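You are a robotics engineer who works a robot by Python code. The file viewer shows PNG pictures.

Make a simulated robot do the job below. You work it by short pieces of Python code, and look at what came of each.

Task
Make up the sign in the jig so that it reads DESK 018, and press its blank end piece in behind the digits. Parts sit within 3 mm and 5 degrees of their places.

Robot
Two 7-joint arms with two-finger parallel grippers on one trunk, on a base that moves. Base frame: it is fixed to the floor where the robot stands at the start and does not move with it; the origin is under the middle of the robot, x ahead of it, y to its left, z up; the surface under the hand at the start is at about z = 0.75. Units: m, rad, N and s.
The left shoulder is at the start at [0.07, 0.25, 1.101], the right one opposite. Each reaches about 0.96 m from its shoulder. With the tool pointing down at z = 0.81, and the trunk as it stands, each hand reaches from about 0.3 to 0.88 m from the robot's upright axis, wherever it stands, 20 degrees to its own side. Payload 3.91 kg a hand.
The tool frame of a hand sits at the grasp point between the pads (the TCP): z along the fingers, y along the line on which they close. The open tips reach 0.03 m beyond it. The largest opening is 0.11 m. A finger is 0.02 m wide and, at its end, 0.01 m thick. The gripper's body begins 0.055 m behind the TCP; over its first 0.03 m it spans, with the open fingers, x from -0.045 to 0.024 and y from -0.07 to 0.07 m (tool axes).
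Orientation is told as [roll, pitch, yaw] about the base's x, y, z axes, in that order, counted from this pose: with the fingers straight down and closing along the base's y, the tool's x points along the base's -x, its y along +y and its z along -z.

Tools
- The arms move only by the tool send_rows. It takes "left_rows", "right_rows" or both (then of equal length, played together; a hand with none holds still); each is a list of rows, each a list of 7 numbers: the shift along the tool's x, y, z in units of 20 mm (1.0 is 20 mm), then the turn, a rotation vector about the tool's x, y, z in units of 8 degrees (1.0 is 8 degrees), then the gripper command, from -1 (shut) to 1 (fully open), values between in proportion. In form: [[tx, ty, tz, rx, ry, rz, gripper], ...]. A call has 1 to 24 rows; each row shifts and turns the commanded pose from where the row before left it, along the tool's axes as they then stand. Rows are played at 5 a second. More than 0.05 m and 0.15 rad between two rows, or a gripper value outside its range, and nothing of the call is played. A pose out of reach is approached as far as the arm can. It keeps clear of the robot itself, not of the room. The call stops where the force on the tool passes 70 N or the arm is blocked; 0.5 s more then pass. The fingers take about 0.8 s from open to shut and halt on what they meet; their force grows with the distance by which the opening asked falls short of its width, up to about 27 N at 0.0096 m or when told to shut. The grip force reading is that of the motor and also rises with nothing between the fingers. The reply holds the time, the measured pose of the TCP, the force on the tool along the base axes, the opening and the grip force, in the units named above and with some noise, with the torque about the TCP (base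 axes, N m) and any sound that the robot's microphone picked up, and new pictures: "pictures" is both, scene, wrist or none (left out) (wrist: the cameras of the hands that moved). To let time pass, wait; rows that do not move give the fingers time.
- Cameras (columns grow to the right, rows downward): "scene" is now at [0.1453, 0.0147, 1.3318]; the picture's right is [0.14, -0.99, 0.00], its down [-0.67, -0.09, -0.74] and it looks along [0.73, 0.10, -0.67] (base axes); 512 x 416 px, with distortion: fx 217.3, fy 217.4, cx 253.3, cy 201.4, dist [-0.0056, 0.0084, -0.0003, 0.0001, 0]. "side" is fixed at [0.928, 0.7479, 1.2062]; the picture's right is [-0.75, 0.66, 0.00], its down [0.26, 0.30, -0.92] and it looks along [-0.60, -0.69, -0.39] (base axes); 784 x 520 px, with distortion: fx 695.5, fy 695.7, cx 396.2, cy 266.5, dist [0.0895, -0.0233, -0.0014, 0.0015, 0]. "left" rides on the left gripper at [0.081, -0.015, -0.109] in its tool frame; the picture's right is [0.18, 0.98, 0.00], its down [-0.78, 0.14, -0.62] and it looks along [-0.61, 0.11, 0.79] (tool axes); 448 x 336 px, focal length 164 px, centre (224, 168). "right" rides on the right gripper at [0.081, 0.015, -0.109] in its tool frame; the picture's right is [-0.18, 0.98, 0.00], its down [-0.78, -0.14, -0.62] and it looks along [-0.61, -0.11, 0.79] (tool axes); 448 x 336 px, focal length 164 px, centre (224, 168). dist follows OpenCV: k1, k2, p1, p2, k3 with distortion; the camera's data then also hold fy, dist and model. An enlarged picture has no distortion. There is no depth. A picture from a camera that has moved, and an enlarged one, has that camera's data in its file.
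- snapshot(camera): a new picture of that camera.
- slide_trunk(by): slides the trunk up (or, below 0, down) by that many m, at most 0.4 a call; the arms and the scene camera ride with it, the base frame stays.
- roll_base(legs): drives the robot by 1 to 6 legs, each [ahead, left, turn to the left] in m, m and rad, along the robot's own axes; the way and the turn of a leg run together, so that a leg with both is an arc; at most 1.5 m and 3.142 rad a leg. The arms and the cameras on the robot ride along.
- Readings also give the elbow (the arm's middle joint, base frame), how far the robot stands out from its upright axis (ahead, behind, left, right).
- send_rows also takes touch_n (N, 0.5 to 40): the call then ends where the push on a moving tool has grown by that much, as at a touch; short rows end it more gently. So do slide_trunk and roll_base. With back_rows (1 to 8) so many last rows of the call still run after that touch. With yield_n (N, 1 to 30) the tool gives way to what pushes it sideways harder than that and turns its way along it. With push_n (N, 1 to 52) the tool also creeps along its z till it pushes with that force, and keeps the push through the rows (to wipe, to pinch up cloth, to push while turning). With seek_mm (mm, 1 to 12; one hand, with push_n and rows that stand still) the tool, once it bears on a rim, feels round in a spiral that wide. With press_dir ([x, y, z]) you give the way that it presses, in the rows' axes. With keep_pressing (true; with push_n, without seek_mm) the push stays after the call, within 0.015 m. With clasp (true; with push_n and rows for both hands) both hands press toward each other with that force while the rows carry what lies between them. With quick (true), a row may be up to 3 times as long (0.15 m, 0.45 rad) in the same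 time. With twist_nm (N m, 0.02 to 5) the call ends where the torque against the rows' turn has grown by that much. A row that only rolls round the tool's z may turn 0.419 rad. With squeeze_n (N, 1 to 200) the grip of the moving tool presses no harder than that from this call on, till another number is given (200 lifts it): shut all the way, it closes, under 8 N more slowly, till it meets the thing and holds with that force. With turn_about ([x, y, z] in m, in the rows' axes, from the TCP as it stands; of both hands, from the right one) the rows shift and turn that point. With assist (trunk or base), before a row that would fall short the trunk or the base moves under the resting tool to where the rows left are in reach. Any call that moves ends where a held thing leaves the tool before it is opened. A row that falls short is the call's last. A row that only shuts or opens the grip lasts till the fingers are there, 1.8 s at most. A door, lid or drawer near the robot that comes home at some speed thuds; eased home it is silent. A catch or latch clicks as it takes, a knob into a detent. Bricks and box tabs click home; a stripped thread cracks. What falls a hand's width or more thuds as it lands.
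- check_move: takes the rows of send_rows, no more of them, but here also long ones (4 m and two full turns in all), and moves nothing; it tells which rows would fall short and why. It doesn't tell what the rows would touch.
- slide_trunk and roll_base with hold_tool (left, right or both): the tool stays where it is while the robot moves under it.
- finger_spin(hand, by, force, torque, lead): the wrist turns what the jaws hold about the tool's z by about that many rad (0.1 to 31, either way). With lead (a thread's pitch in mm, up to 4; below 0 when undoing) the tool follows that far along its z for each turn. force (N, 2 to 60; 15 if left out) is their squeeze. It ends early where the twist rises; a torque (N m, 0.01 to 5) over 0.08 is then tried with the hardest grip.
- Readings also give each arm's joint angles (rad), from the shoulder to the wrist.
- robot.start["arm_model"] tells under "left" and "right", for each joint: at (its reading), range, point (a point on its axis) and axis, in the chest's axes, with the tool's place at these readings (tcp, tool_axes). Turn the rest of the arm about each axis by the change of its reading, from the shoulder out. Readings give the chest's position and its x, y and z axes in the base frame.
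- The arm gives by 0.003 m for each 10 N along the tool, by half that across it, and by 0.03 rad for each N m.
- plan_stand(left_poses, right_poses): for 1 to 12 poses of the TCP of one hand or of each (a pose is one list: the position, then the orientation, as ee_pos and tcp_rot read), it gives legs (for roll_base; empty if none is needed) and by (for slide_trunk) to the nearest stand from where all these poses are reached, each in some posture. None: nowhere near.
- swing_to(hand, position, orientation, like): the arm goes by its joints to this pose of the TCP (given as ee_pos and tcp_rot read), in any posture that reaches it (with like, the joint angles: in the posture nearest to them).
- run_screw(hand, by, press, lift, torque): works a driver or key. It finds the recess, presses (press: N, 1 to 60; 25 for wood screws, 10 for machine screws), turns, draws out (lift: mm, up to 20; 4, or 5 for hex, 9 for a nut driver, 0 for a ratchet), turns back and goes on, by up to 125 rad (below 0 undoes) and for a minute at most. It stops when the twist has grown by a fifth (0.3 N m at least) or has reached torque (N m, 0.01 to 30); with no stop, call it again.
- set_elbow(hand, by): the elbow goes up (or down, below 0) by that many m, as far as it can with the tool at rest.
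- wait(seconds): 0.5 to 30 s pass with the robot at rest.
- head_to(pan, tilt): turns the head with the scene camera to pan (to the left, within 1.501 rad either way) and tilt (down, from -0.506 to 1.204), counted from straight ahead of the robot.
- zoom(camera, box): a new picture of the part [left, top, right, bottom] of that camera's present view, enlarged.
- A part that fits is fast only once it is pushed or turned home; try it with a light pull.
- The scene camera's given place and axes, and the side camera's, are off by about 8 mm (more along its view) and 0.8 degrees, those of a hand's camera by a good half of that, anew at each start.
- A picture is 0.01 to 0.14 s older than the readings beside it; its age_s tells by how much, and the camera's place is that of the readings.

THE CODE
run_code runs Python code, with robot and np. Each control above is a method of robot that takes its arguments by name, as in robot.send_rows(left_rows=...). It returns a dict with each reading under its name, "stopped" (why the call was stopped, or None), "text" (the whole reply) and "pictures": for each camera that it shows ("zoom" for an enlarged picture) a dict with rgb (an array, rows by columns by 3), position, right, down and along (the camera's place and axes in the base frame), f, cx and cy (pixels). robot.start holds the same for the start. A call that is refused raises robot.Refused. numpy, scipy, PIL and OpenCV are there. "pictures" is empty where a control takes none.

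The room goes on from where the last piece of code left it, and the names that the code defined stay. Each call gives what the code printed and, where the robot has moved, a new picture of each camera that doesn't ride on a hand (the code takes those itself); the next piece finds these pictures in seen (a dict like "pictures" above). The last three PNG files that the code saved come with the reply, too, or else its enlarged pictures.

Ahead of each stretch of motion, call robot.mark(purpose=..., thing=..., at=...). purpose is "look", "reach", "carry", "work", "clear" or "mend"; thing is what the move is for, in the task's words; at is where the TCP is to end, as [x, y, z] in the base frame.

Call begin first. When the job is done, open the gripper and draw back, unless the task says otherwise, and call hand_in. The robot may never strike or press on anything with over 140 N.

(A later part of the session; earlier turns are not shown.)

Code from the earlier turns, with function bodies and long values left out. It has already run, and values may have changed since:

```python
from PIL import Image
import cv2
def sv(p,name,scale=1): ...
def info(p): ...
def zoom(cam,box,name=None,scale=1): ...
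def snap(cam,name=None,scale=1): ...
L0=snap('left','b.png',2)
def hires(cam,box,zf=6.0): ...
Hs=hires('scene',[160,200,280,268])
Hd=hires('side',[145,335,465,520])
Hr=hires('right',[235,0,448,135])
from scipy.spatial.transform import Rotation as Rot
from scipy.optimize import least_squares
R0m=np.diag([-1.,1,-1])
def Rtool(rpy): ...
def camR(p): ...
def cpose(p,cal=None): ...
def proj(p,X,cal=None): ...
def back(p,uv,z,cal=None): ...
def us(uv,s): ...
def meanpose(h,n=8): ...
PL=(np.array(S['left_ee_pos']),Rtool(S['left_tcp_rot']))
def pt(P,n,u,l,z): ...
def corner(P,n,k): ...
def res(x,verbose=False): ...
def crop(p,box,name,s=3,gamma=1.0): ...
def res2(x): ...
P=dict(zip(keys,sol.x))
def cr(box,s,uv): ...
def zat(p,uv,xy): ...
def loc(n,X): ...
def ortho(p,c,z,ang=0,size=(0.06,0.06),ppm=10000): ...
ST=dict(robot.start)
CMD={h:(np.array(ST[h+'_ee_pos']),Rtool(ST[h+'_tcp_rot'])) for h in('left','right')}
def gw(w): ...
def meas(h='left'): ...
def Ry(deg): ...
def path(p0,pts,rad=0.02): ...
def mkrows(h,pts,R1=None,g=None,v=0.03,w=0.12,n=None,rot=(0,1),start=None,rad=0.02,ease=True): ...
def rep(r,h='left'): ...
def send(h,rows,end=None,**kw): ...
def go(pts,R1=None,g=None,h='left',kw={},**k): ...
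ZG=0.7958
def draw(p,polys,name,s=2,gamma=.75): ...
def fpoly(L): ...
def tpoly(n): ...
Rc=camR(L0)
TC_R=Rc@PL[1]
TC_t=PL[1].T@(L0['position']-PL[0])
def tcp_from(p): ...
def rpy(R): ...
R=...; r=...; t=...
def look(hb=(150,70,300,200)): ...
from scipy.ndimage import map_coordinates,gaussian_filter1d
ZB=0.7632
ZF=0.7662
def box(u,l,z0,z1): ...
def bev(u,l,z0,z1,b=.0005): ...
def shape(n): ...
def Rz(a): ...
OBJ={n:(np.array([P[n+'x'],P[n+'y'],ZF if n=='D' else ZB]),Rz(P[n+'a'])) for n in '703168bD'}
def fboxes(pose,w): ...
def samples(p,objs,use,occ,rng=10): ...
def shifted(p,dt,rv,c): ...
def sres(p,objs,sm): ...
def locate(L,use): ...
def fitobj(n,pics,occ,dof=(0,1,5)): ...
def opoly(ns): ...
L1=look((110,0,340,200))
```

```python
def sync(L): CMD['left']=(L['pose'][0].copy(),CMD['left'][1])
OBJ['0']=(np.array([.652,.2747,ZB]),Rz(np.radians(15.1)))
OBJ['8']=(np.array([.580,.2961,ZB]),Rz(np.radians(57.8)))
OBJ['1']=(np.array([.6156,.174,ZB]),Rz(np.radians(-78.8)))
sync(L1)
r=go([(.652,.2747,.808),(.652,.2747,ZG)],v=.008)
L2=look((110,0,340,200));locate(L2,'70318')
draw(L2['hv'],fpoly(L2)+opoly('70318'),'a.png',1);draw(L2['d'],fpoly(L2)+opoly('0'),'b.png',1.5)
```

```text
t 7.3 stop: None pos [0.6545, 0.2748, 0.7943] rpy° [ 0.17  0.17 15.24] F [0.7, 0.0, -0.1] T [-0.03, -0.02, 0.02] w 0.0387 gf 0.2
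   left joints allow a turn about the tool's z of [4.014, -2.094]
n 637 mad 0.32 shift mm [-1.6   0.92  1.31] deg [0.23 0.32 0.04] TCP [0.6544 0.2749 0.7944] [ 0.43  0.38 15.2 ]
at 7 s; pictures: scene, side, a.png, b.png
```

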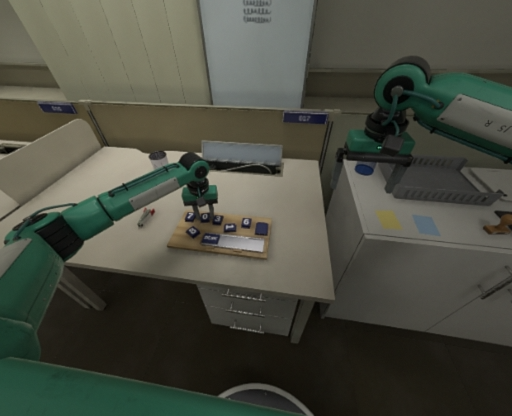

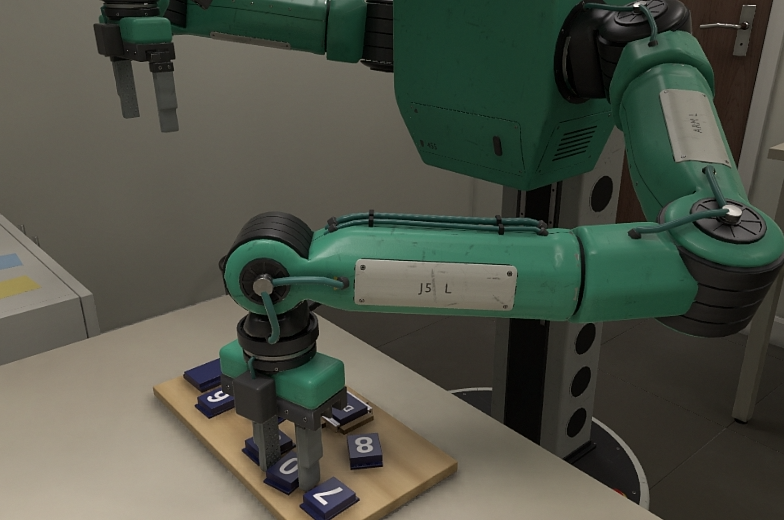

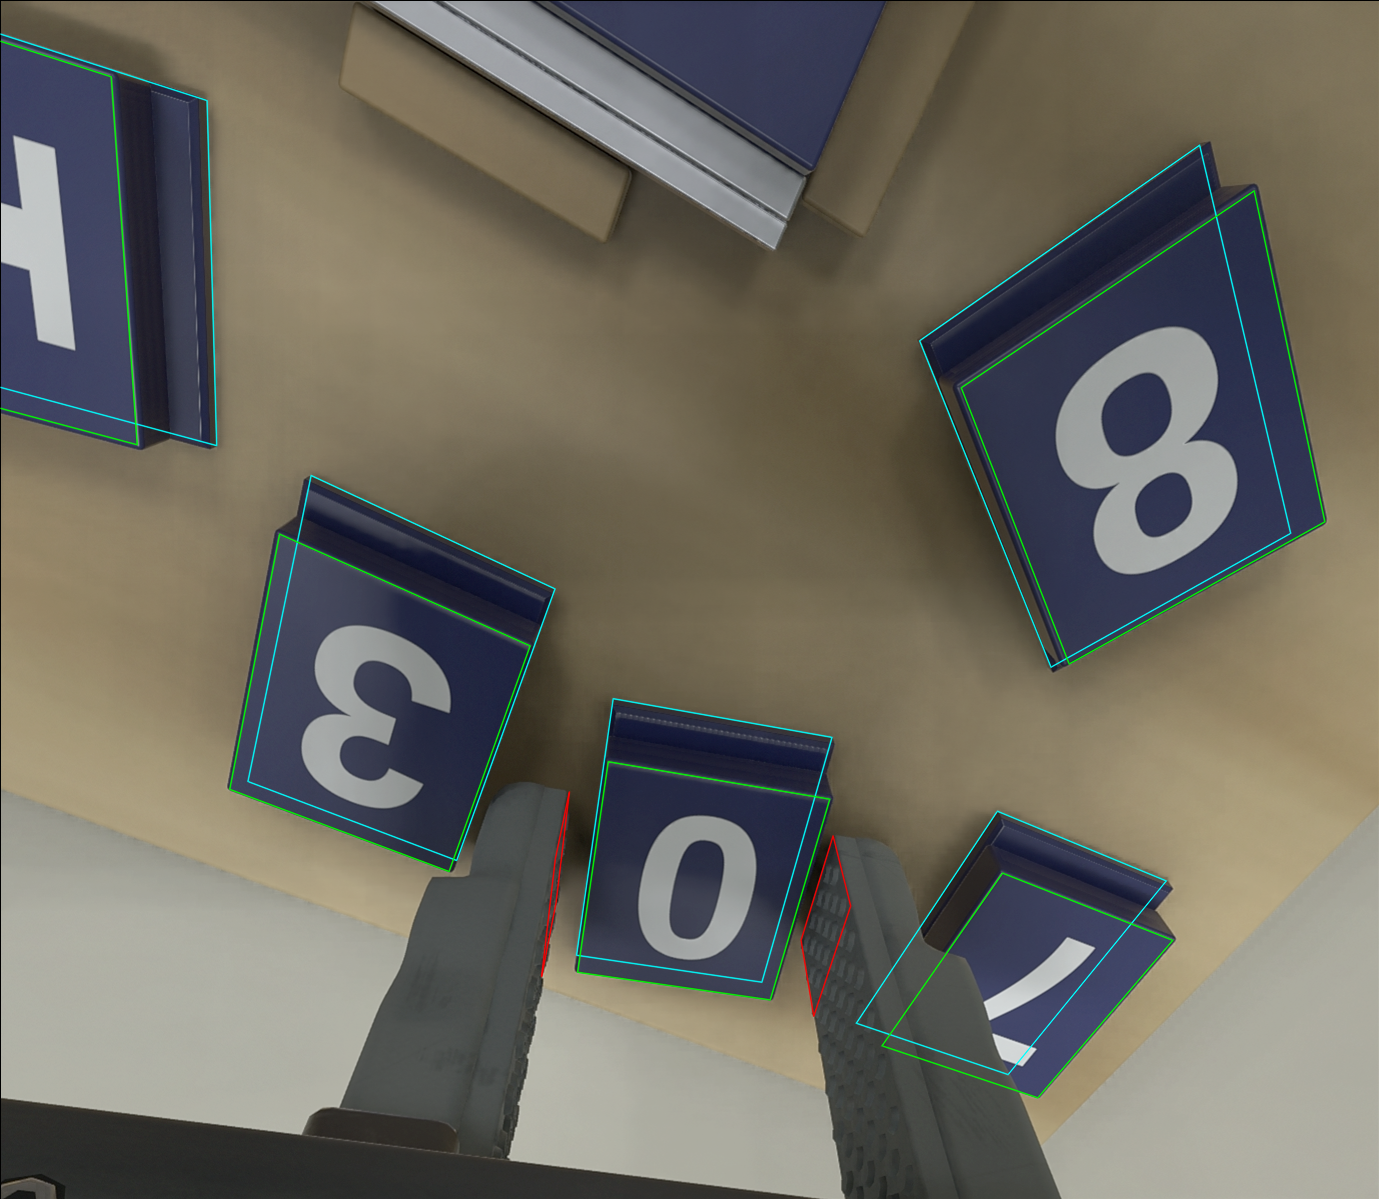

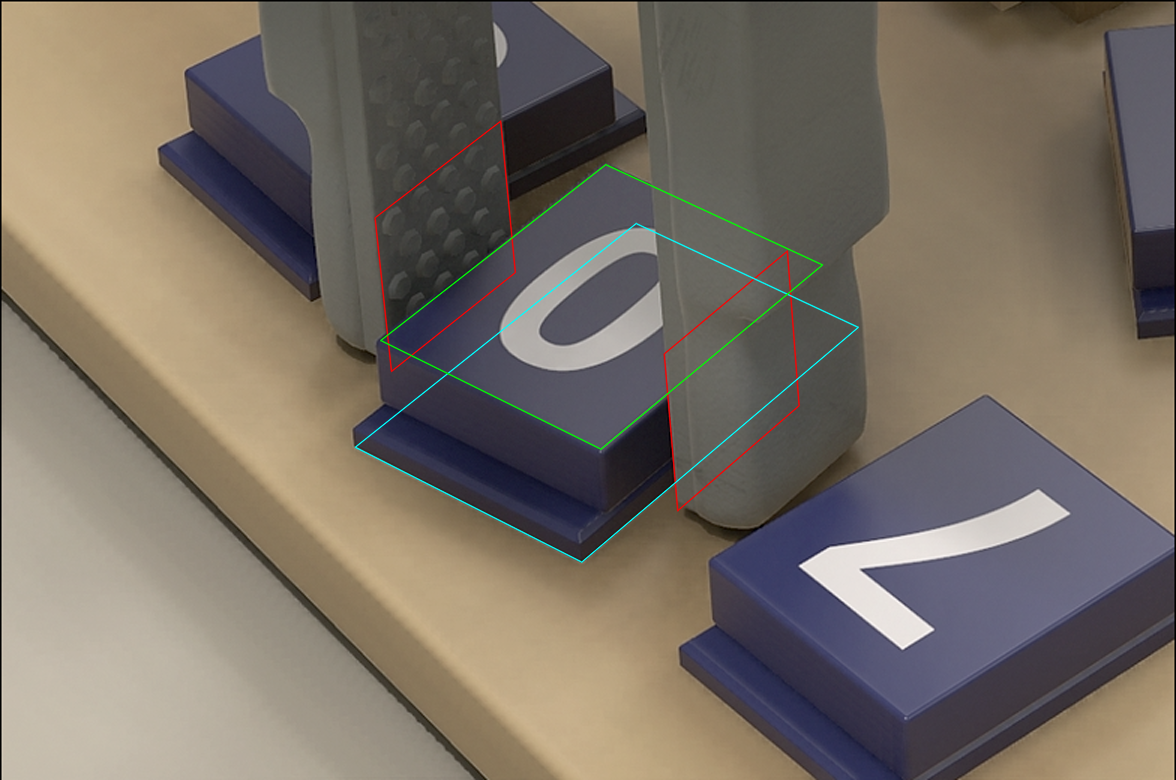

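```python
sync(L2)
r=send('left',[[0,0,0,0,0,0,-1]],CMD['left'])
HB=(110,0,340,200)
L3=look(HB);locate(L3,'7318')
def held(L,n,pics=None,dof=(0,1,5)):
    OBJ[n]=fitobj(n,pics or [L['hv'],L['d']],fboxes(L['pose'],L['w']),dof)
    t,R=L['pose']; rel=(R.T@(OBJ[n][0]-t),R.T@OBJ[n][1]); print('in tool',(rel[0]*1e3).round(2),Rot.from_matrix(R0m@rel[1]).as_euler('xyz',degrees=True).round(2)); return rel
REL=held(L3,'0')
XR=.5569
if r['left_grasp_force']>10 and .027<r['left_grip_width']<.034:
    tgt=np.array([XR,.080,ZF])-Ry(0)@REL[0]
    robot.mark(purpose='carry',thing='digit 0',at=tgt.tolist())
    p=CMD['left'][0]
    r=go([p+[0,0,.04],tgt+[0,0,.037],tgt+[0,0,.012]],Ry(0),v=.03,rot=(.12,.8),rad=.018)
    L4=look(HB)
    def upd(L,n): t,R=L['pose'];OBJ[n]=(t+R@REL[0],R@REL[1])
    upd(L4,'0');locate(L4,'6b13');upd(L4,'0');print(OBJ['0'][0],CMD['left'][0])
    def rpoly():
        z=P['railz'];o=[]
        for s in(1,-1):
            o.append(([(XR+s*.0225,.0498,z),(XR+s*.0249,.0498,z),(XR+s*.0249,.2497,z),(XR+s*.0225,.2497,z)],(255,0,255)))
            o.append(([(XR+s*.0225,.1022,z),(XR+s*.0187,.1022,z),(XR+s*.0187,.2497,z),(XR+s*.0225,.2497,z)],(255,0,255)))
        return o
    draw(L4['hv'],fpoly(L4)+opoly('06b13')+rpoly(),'a.png',1.2,1);draw(L4['d'],fpoly(L4)+opoly('0')+rpoly(),'b.png',2)
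```

```text
t 7.8 stop: None pos [0.6545, 0.2749, 0.7941] rpy° [ 0.17  0.17 15.24] F [0.5, -0.5, -0.4] T [0.0, 0.02, 0.0] w 0.0309 gf 27.0
   left_mean force [0.25, -0.35, 0.09]
   right_mean force [-0.12, 0.14, 0.35]
   left joints allow a turn about the tool's z of [4.014, -2.094]
n 532 mad 0.49 shift mm [-1.47  1.09  1.18] deg [0.25 0.35 0.05] TCP [0.6545 0.2752 0.794 ] [ 0.46  0.48 15.21]
0 [72, 35] mad 0.27 [0.6523 0.2746 0.7632] [ 0.    0.   15.17]
in tool [ 2.05 -0.21 30.84] [-0.46 -0.48 -0.04]
t 10.8 stop: None pos [0.5593, 0.0794, 0.8105] rpy° [ 0.17 -0.06 -0.11] F [0.5, 0.1, -1.0] T [-0.02, 0.0, 0.01] w 0.0309 gf 26.8
   left joints allow a turn about the tool's z of [4.189, -1.92]
n 64 mad 0.61 shift mm [0.65 1.39 1.05] deg [-0.3   0.01  0.91] TCP [0.5619 0.0793 0.8117] [-0.23 -0.06  0.79]
[0.55990318 0.07898345 0.78081304] [0.558953   0.08021201 0.80904062]
at 11 s; pictures: scene, side, a.png, b.png
```

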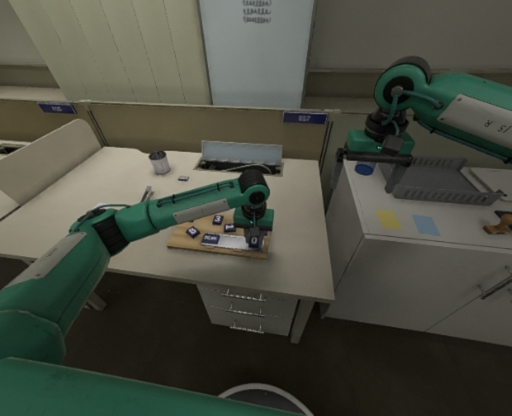

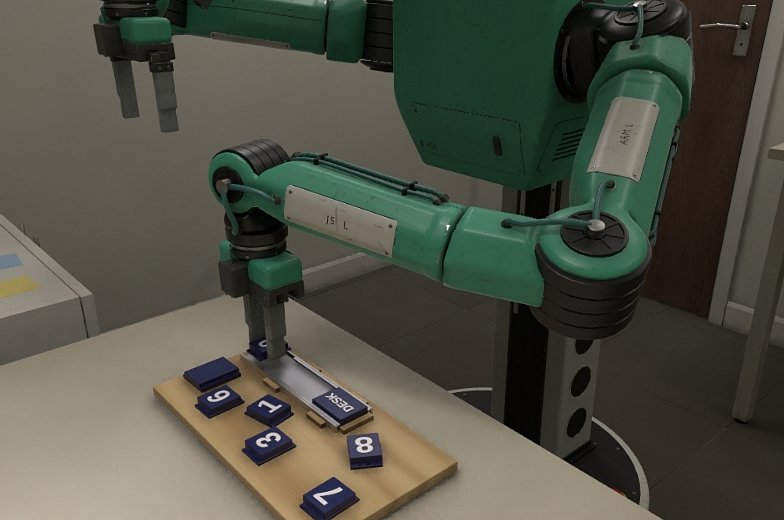

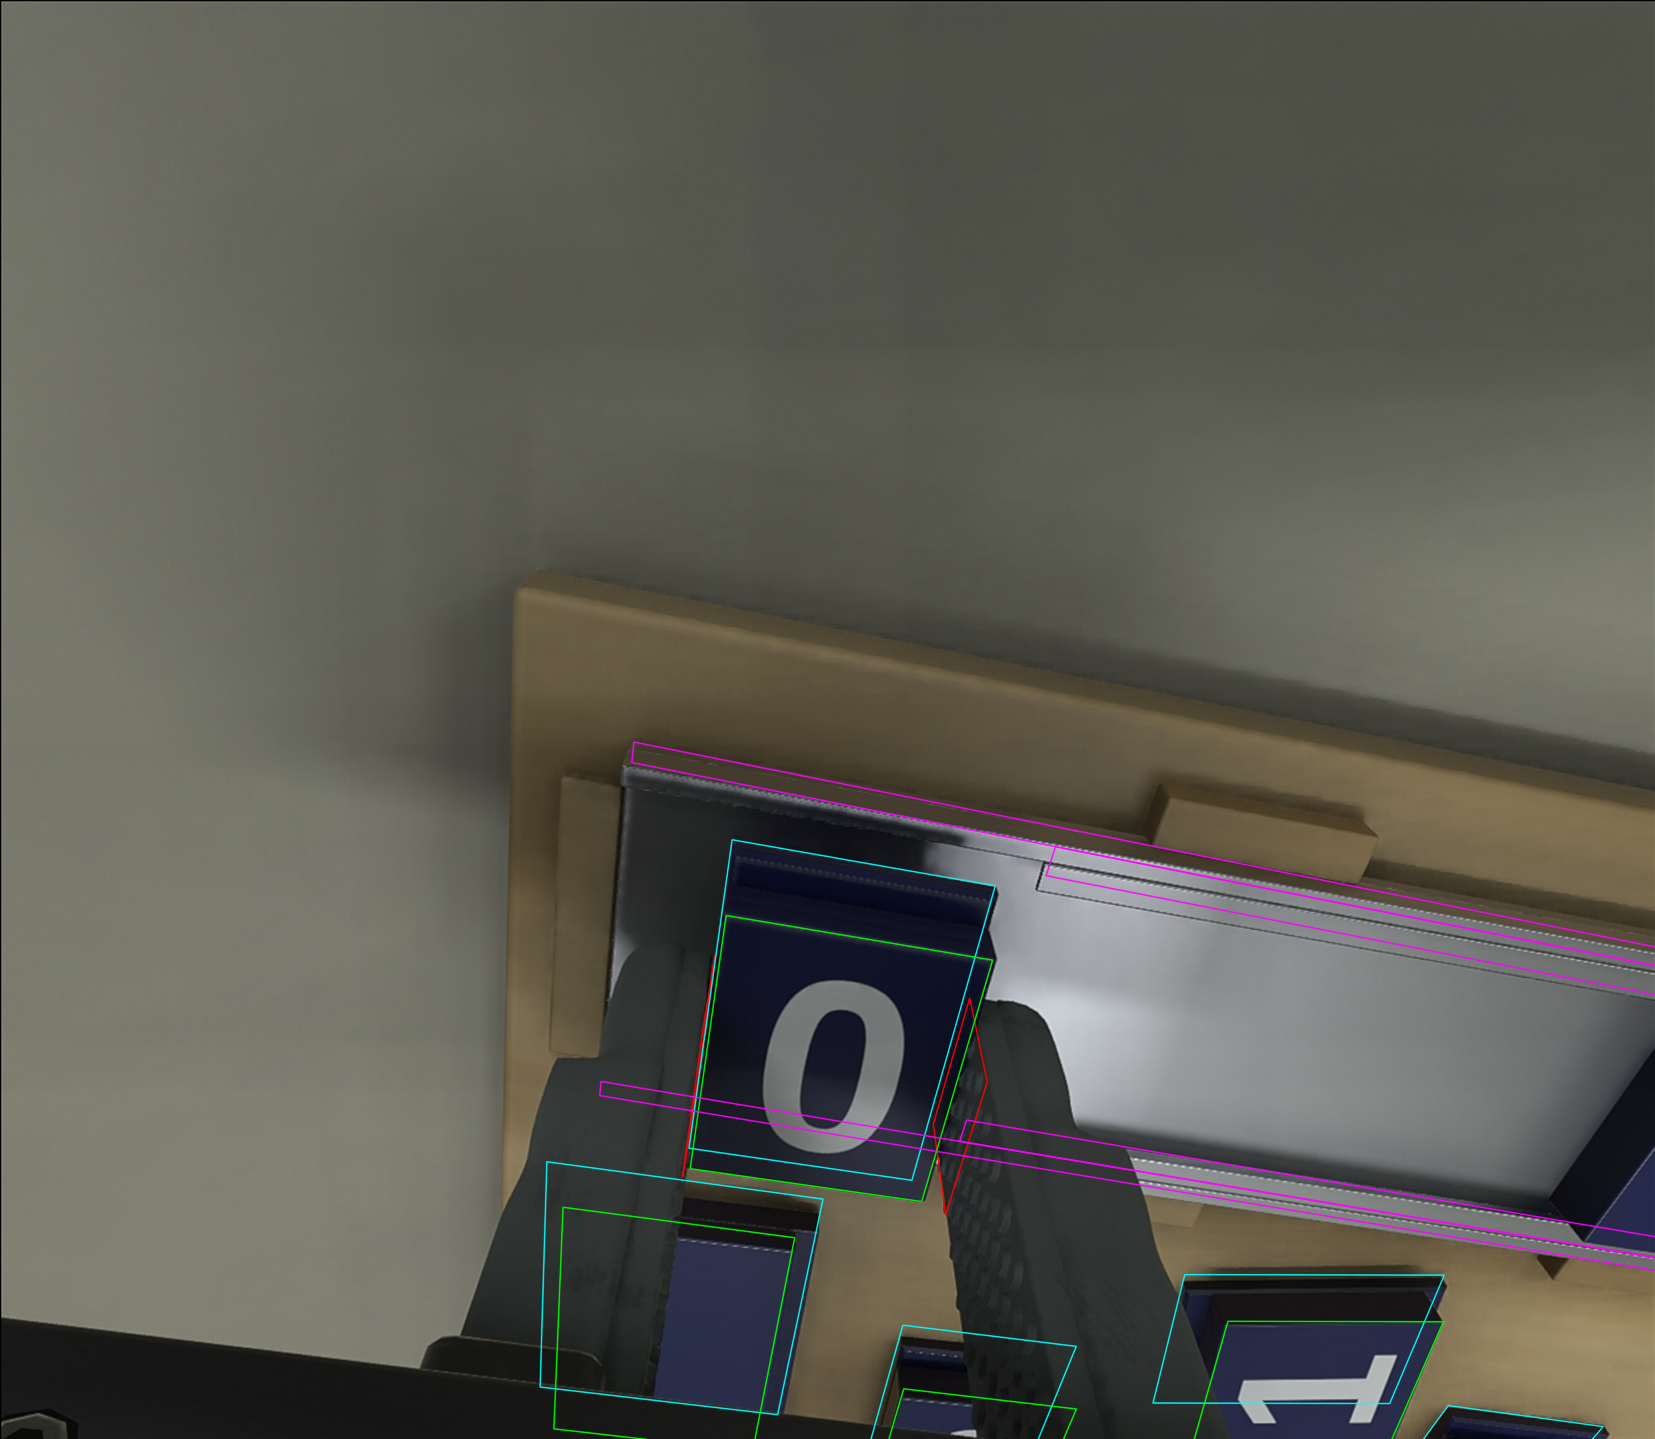

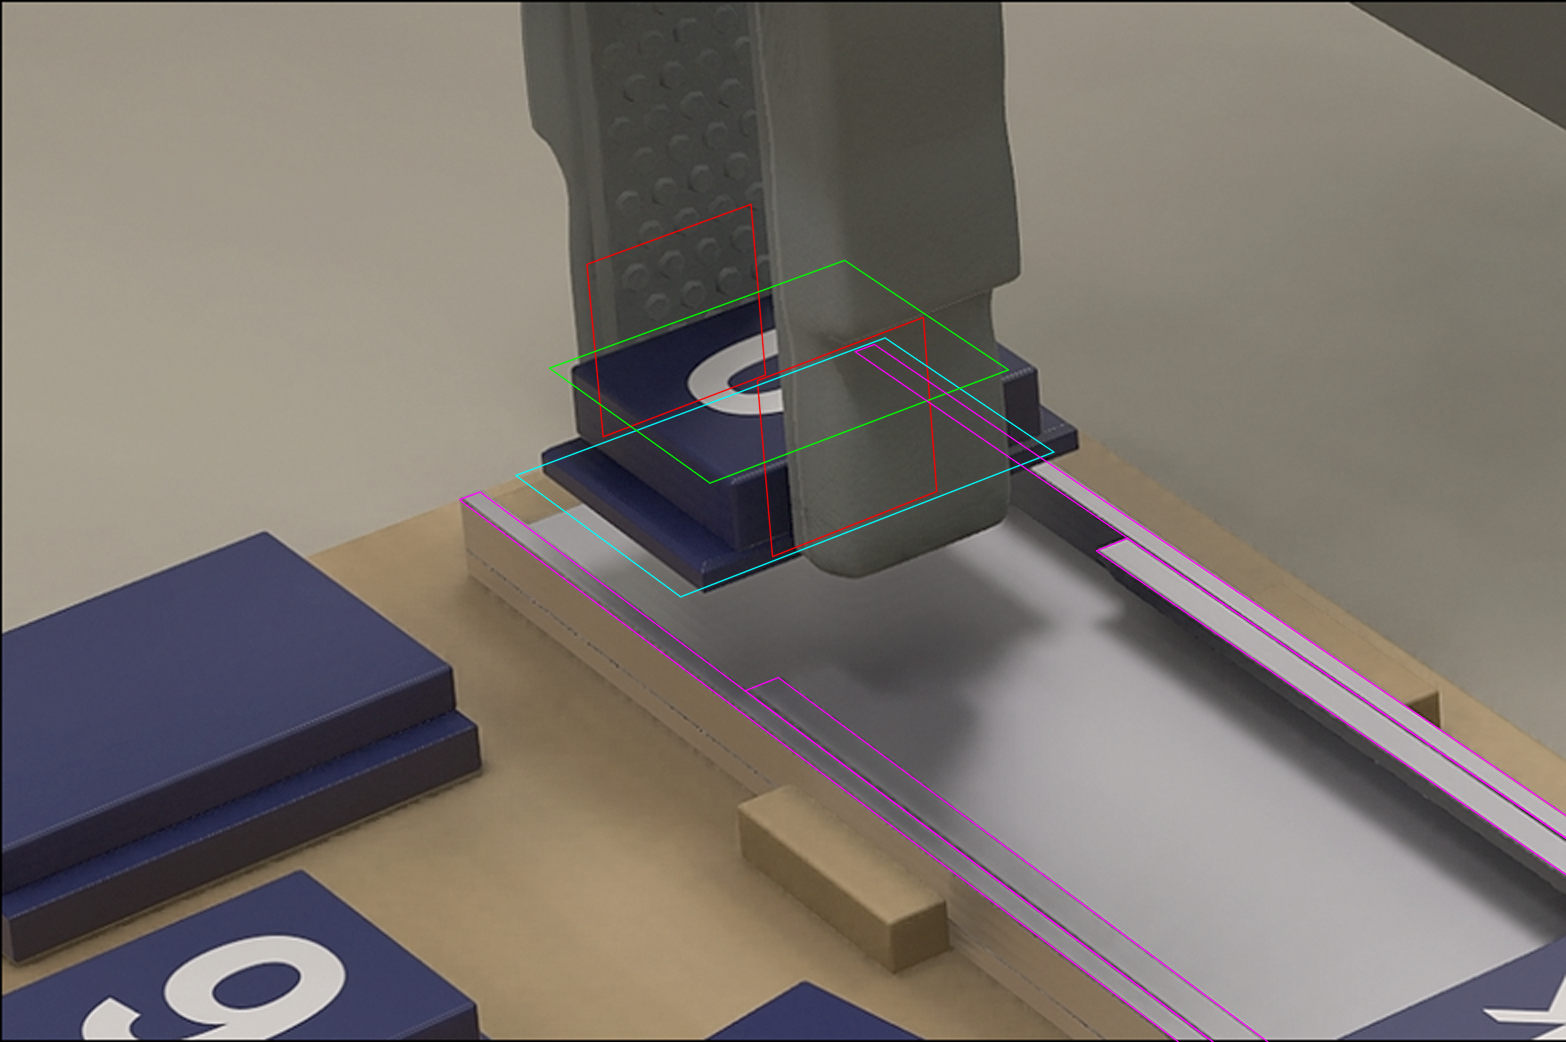

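```python
ZW=P['railz']
KP=dict(no=(XR-.0249,.0498,ZW),ni=(XR-.0225,.0498,ZW),nl0=(XR-.0225,.1022,ZW),nl1=(XR-.0187,.1022,ZW),fo=(XR+.0249,.0498,ZW),fi=(XR+.0225,.0498,ZW),fl0=(XR+.0225,.1022,ZW),fl1=(XR+.0187,.1022,ZW),DTR=corner(P,'D','TR'),DBR=corner(P,'D','BR'))
def locate2(L,n,picks,s,use='6b13D'):
    p0=L['h'];t0,_=tcp_from(p0);x=np.zeros(6)
    X=np.array([KP[k] for k in picks]);U=np.array([us(v,s) for v in picks.values()])
    def st(x):
        p=shifted(p0,x[:3],x[3:],t0);t,R=tcp_from(p);return p,(t,R),dict(OBJ,**{n:(t+R@REL[0],R@REL[1])})
    sm=sd=[]
    for rng in(0,6,4):
        p,po,ob=st(x)
        if rng: sm=samples(p,ob,[u for u in use if u!=n],fboxes(po,L['w']),rng); sd=samples(L['d'],ob,n,fboxes(po,L['w']),rng)
        def f(x):
            p,po,ob=st(x)
            return np.r_[(proj(p,X)-U).ravel(),.4*sres(p,ob,sm) if sm else [],sres(L['d'],ob,sd) if sd else [],x[3:]/.002,x[:3]/.002]
        so=least_squares(f,x,x_scale=.001,loss='soft_l1');x=so.x
        p,po,ob=st(x);print(len(sm),len(sd),so.fun[:2*len(X)].round(1),'tile',ob[n][0].round(4),Rot.from_matrix(ob[n][1]).as_euler('xyz',degrees=True).round(2))
    L['hv'],L['pose']=p,po;OBJ[n]=ob[n];print('TCP',po[0].round(4),rpy(po[1]),'cmd',CMD['left'][0].round(4))
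locate2(L4,'0',dict(no=(623,766),ni=(621,786),nl0=(1044,863),nl1=(1036,889),DTR=(1585,1241)),1.2)
draw(L4['hv'],fpoly(L4)+opoly('06b13')+rpoly(),'a.png',1.2,1);draw(L4['d'],fpoly(L4)+opoly('0')+rpoly(),'b.png',2)
```

```text
0 0 [-0.3 -0.1  0.1  0.1  0.5 -1.2 -0.1  1.1 -0.2  0. ] tile [0.5576 0.0794 0.78  ] [-0.4  -0.54 -0.18]
114 28 [-0.3  0.7  0.1  0.8 -0.2 -0.2 -0.9  2.1 -1.8  0.9] tile [0.5574 0.0795 0.7803] [-0.48 -0.65 -0.13]
116 30 [-0.2  0.7  0.2  0.8 -0.2 -0.2 -0.8  2.1 -1.8  1. ] tile [0.5574 0.0794 0.7803] [-0.48 -0.64 -0.12]
TCP [0.5594 0.0797 0.8111] [-0.02 -0.16 -0.09] cmd [0.559  0.0802 0.809 ]
at 11 s; pictures: a.png, b.png
```

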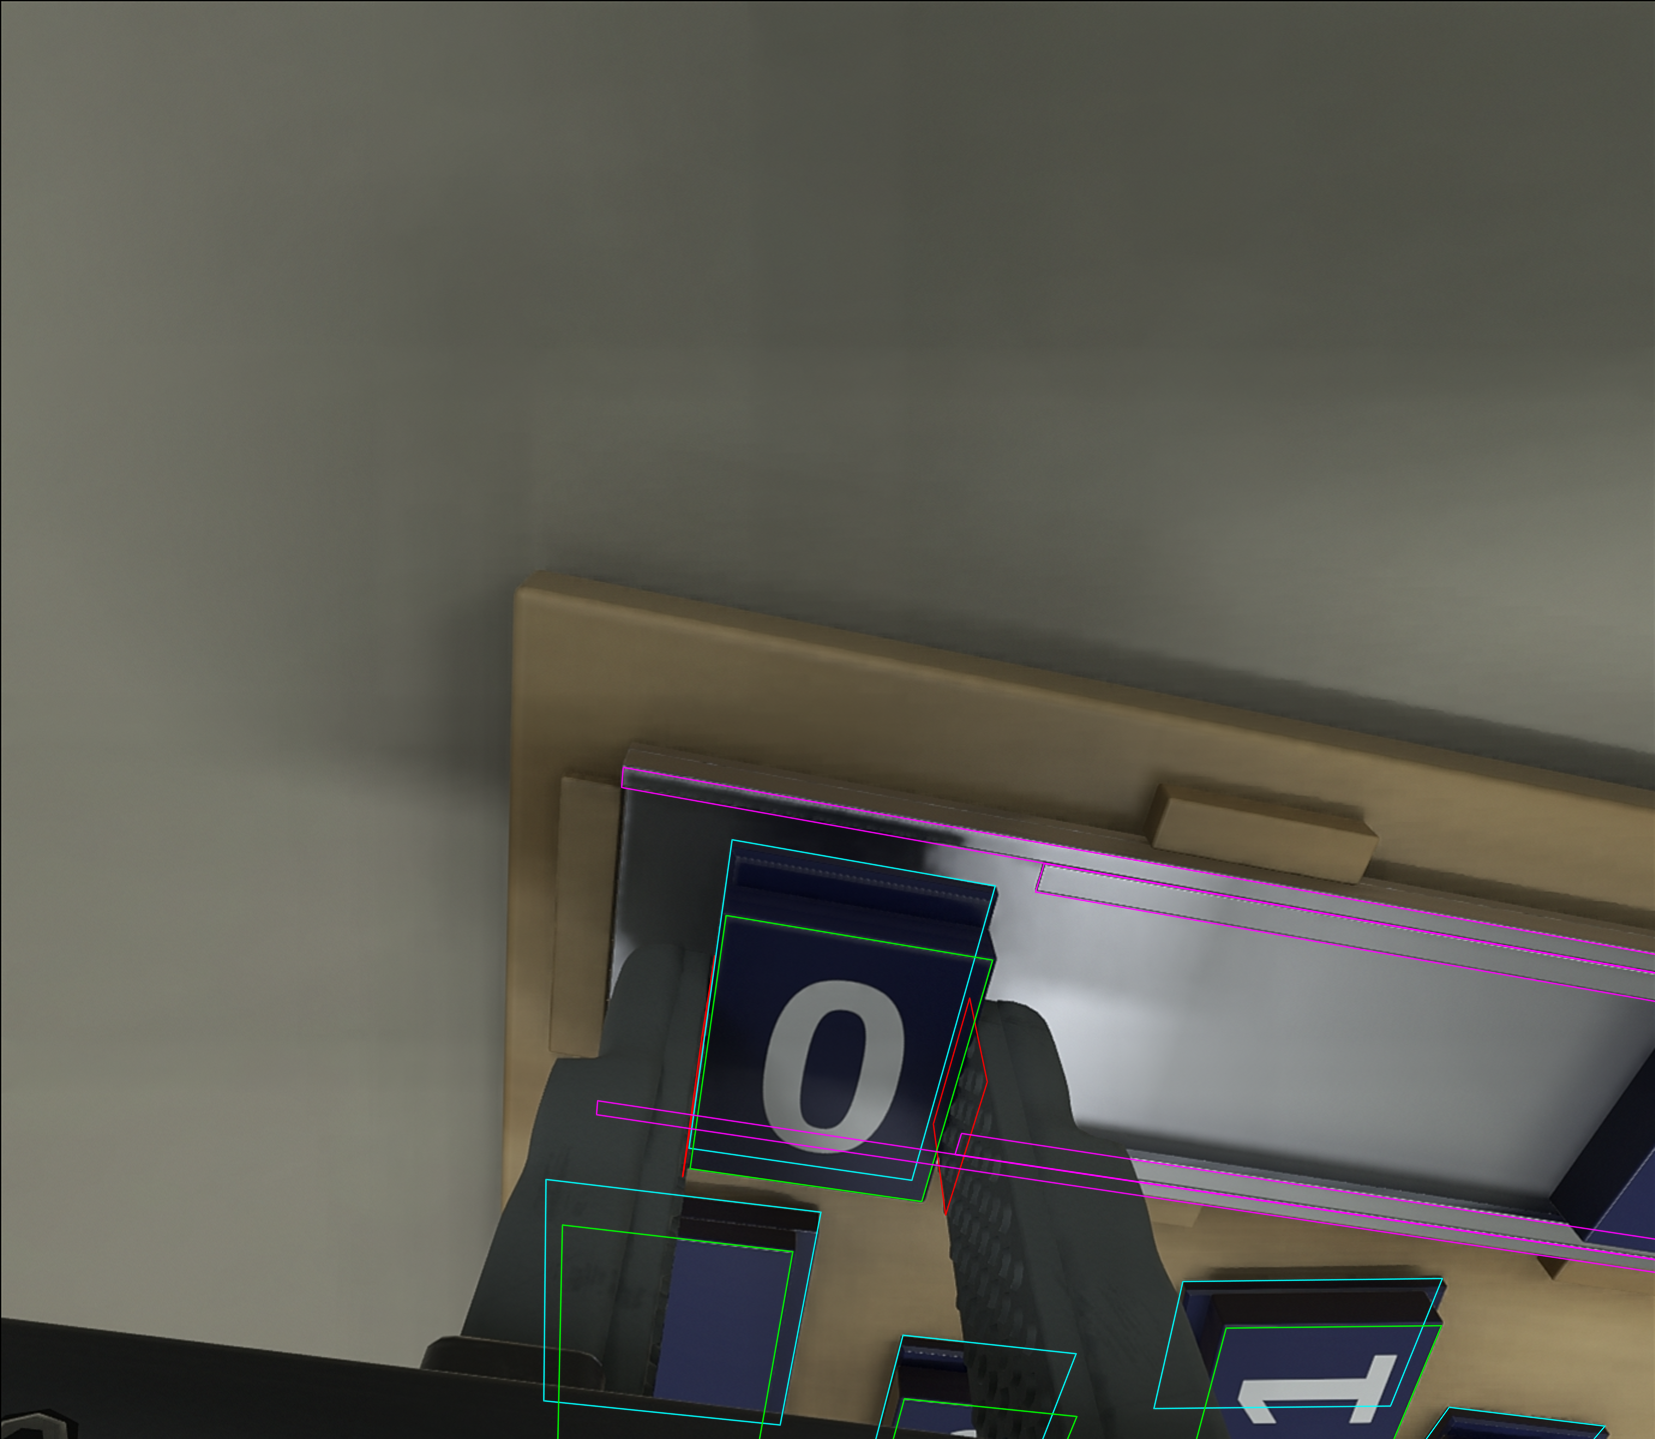

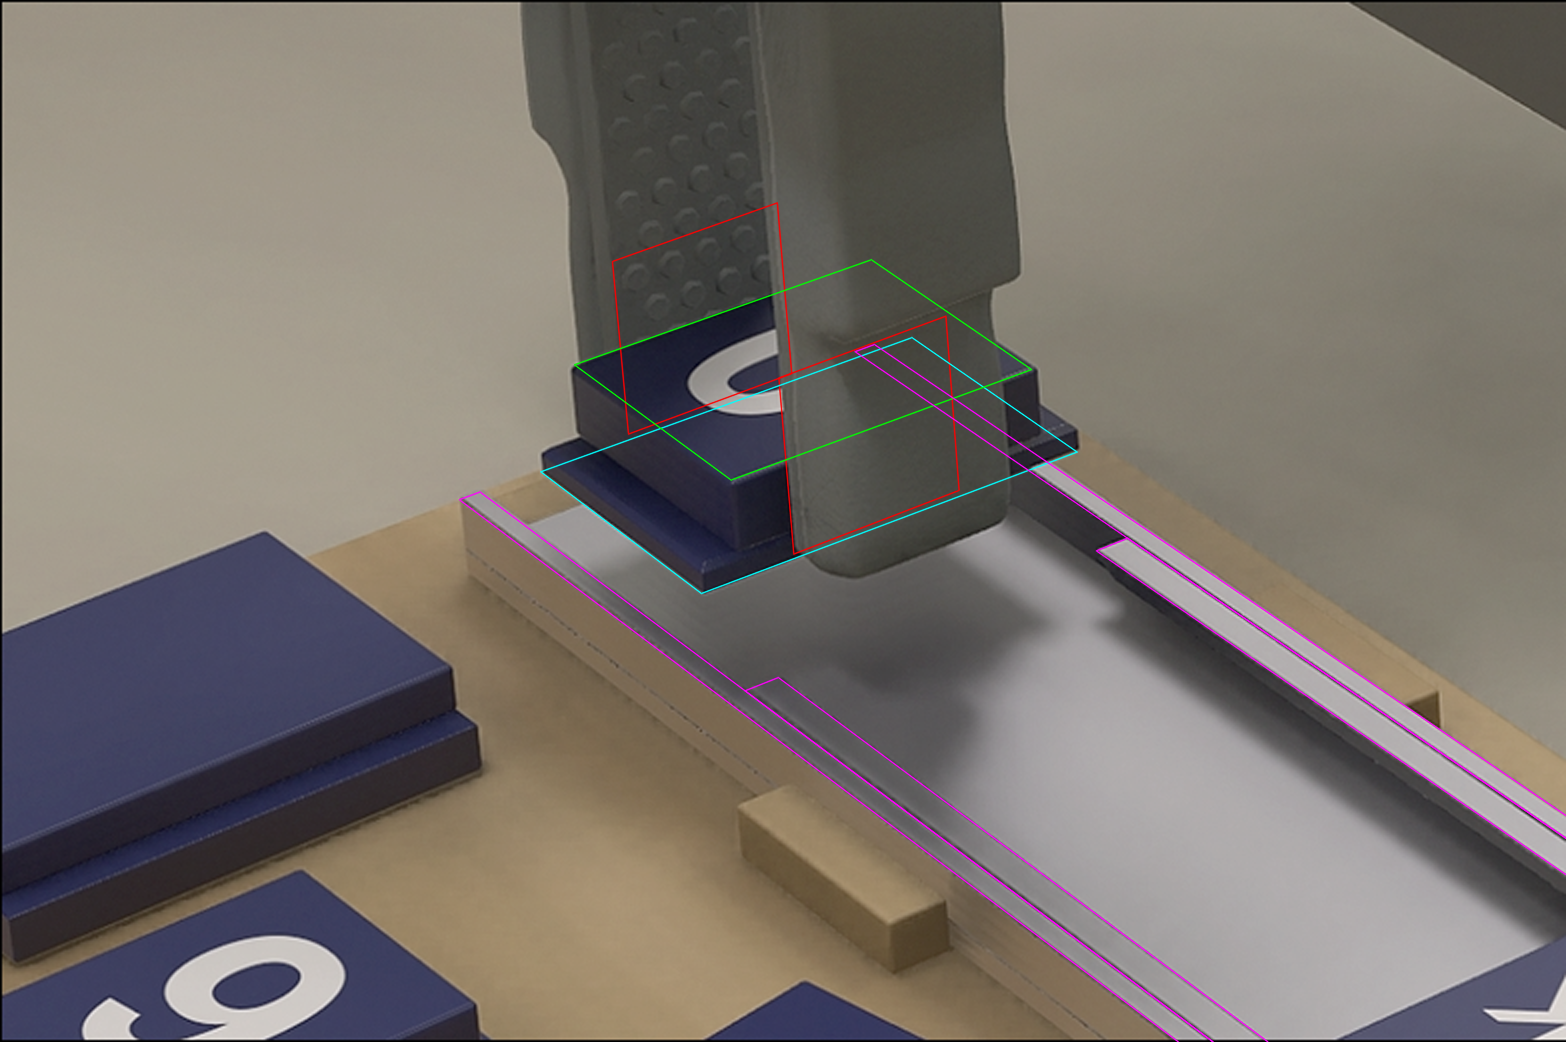

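```python
RT=Rtool(np.radians([.15,.35,0]))
r=go([CMD['left'][0]+[-.0001,0,-.005]],RT,n=3)
L5=look(HB)
def track(Lref,L,ks=('no','nl1','DTR')):
    # follow the rail's corners from an earlier fitted picture
    out={}
    for k in ks:
        a=proj(Lref['hv'],KP[k]);b=proj(L['h'],KP[k]);h=22;S=50
        T=cv2.getRectSubPix(Lref['h']['rgb'],(2*h+1,2*h+1),tuple(map(float,a)));I=cv2.getRectSubPix(L['h']['rgb'],(2*S+1,2*S+1),tuple(map(float,b)))
        hp=lambda z:(lambda g:g-cv2.GaussianBlur(g,(0,0),4))(z.astype(np.float32))
        M=cv2.matchTemplate(hp(I),hp(T),cv2.TM_CCOEFF_NORMED);M2=cv2.resize(M,None,fx=5,fy=5,interpolation=cv2.INTER_CUBIC);_,mx,_,l=cv2.minMaxLoc(M2)
        d=us(l,5)-(S-h);print(k,round(mx,2),d.round(1))
        if mx>.6: out[k]=b+d
    return out
def show(L,n,ns='6b13'):
    draw(L['hv'],fpoly(L)+opoly(n+ns)+rpoly(),'a.png',1.2,1);Image.open('a.png').crop((400,600,1655,1439)).save('a.png');draw(L['d'],opoly(n)+rpoly(),'b.png',1.6)
locate2(L5,'0',track(L4,L5),1);show(L5,'0')
```

```text
t 11.5 stop: None pos [0.5587, 0.0795, 0.8062] rpy° [ 0.17 -0.06 -0.11] F [0.0, -0.2, -0.4] T [-0.02, 0.02, 0.0] w 0.0309 gf 27.2
   left joints allow a turn about the tool's z of [4.189, -1.92]
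no 0.89 [6.4 9.8]
nl1 0.97 [2.4 7.8]
DTR 0.8 [-1.2  3.8]
0 0 [-0.1 -0.1  0.2  0.  -0.1  0.1] tile [0.5569 0.0785 0.7748] [-0.37 -0.46 -0.11]
82 26 [ 0.4  0.1  0.3  0.3 -0.3  0.3] tile [0.5568 0.0785 0.775 ] [-0.43 -0.57 -0.11]
83 27 [ 0.4  0.   0.3  0.3 -0.4  0.4] tile [0.5568 0.0785 0.775 ] [-0.44 -0.56 -0.1 ]
TCP [0.5588 0.0787 0.8058] [ 0.02 -0.08 -0.07] cmd [0.5589 0.0802 0.804 ]
at 12 s; pictures: scene, side, a.png, b.png
```

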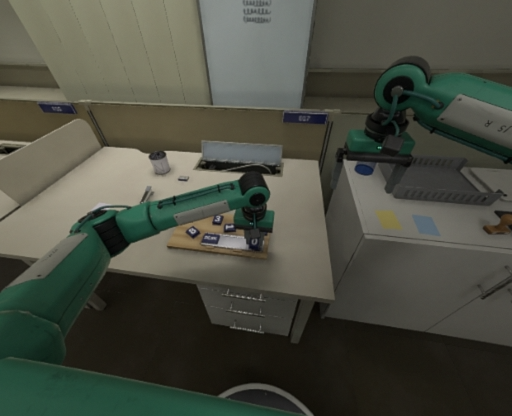

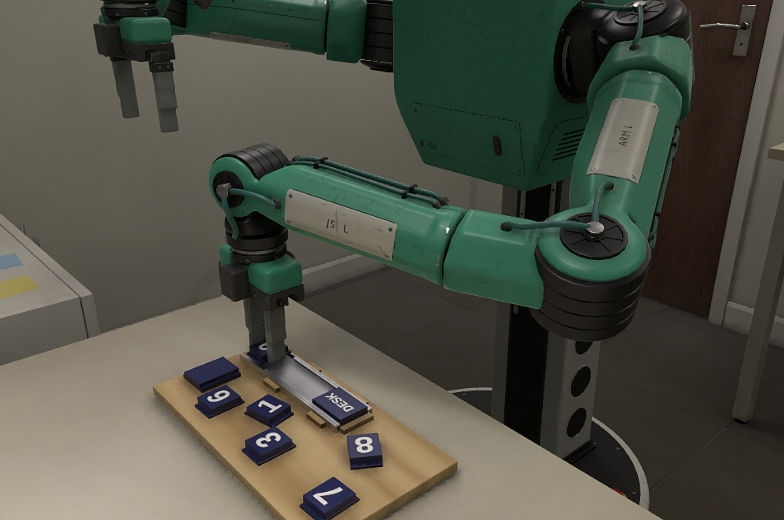

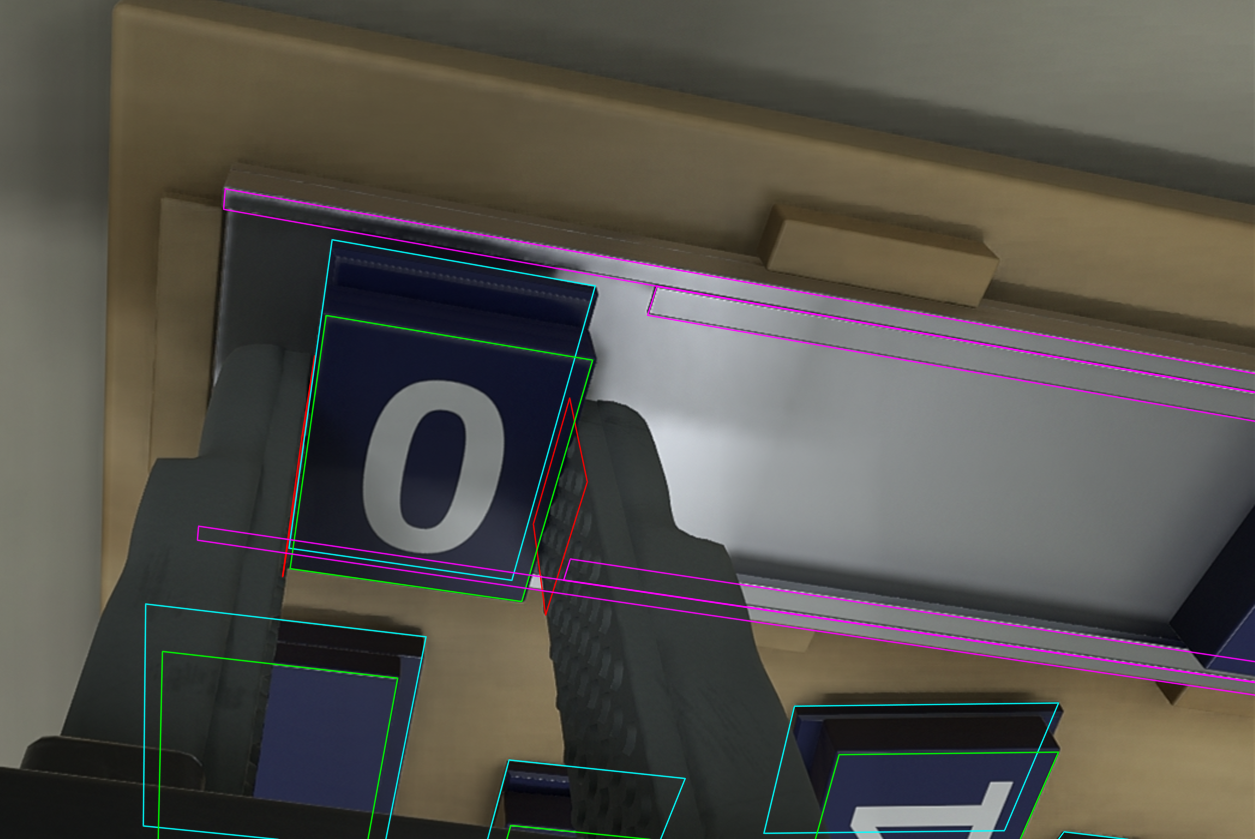

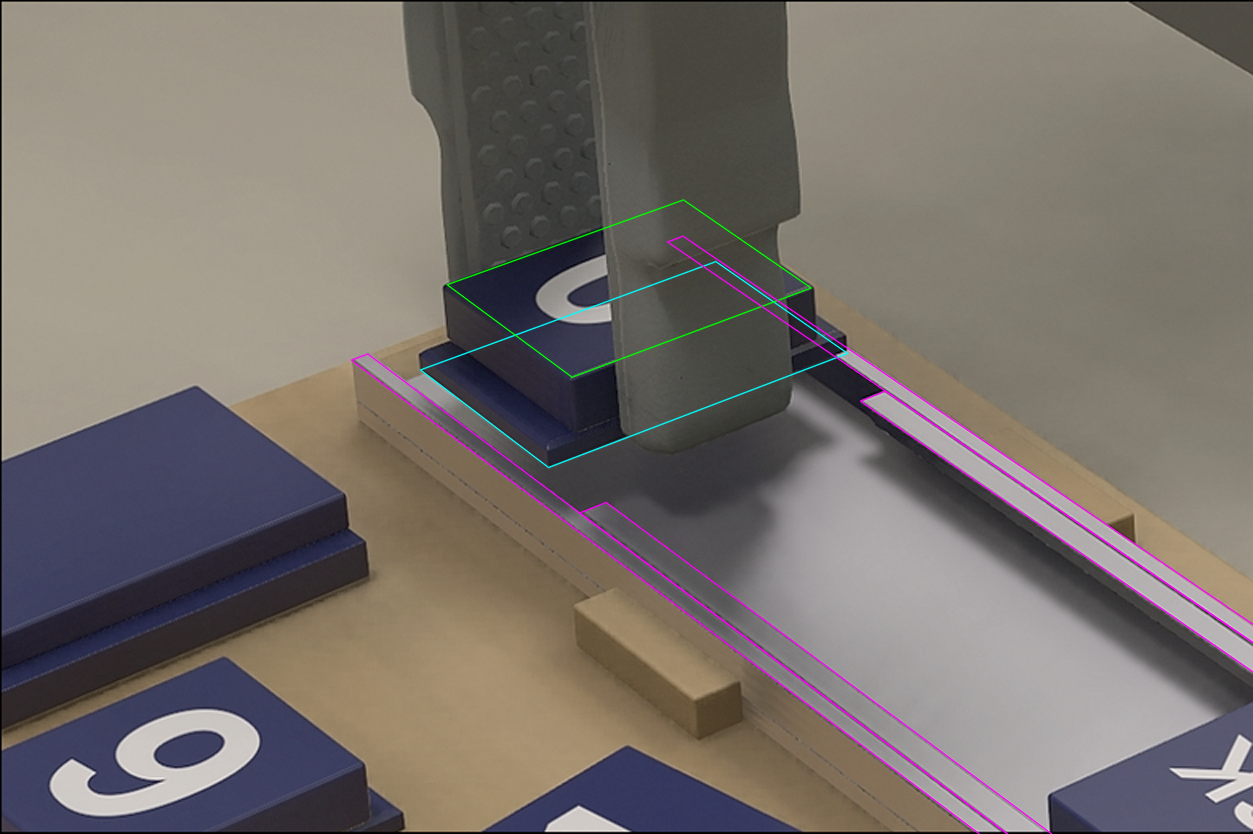

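```python
c0=CMD['left']
r=go([CMD['left'][0]+[0,0,-.009]],n=5,ease=False,kw=dict(touch_n=3))
L6=look(HB);locate2(L6,'0',track(L5,L6),1);show(L6,'0')
```

```text
t 12.8 stop: None pos [0.5587, 0.0789, 0.7972] rpy° [ 0.    0.52 -0.11] F [0.4, -0.2, 1.2] T [0.02, -0.04, 0.0] w 0.0309 gf 27.2
   left joints allow a turn about the tool's z of [4.189, -1.92]
no 0.94 [ 1.8 10.4]
nl1 0.91 [0.  9.2]
DTR 0.84 [-2.6  7. ]
0 0 [ 0.  -0.  -0.2  0.2  0.2 -0.2] tile [0.5563 0.0782 0.7668] [-0.46 -0.08 -0.14]
68 23 [-0.9  2.9 -2.   2.  -0.4  0.3] tile [0.5559 0.0782 0.767 ] [-0.61 -0.16 -0.3 ]
68 23 [-0.9  2.6 -2.   1.8 -0.2  0.6] tile [0.5559 0.0782 0.7671] [-0.66 -0.18 -0.3 ]
TCP [0.5581 0.0786 0.7979] [-0.2   0.3  -0.26] cmd [0.5589 0.0802 0.795 ]
at 13 s; pictures: scene, side, a.png, b.png
```

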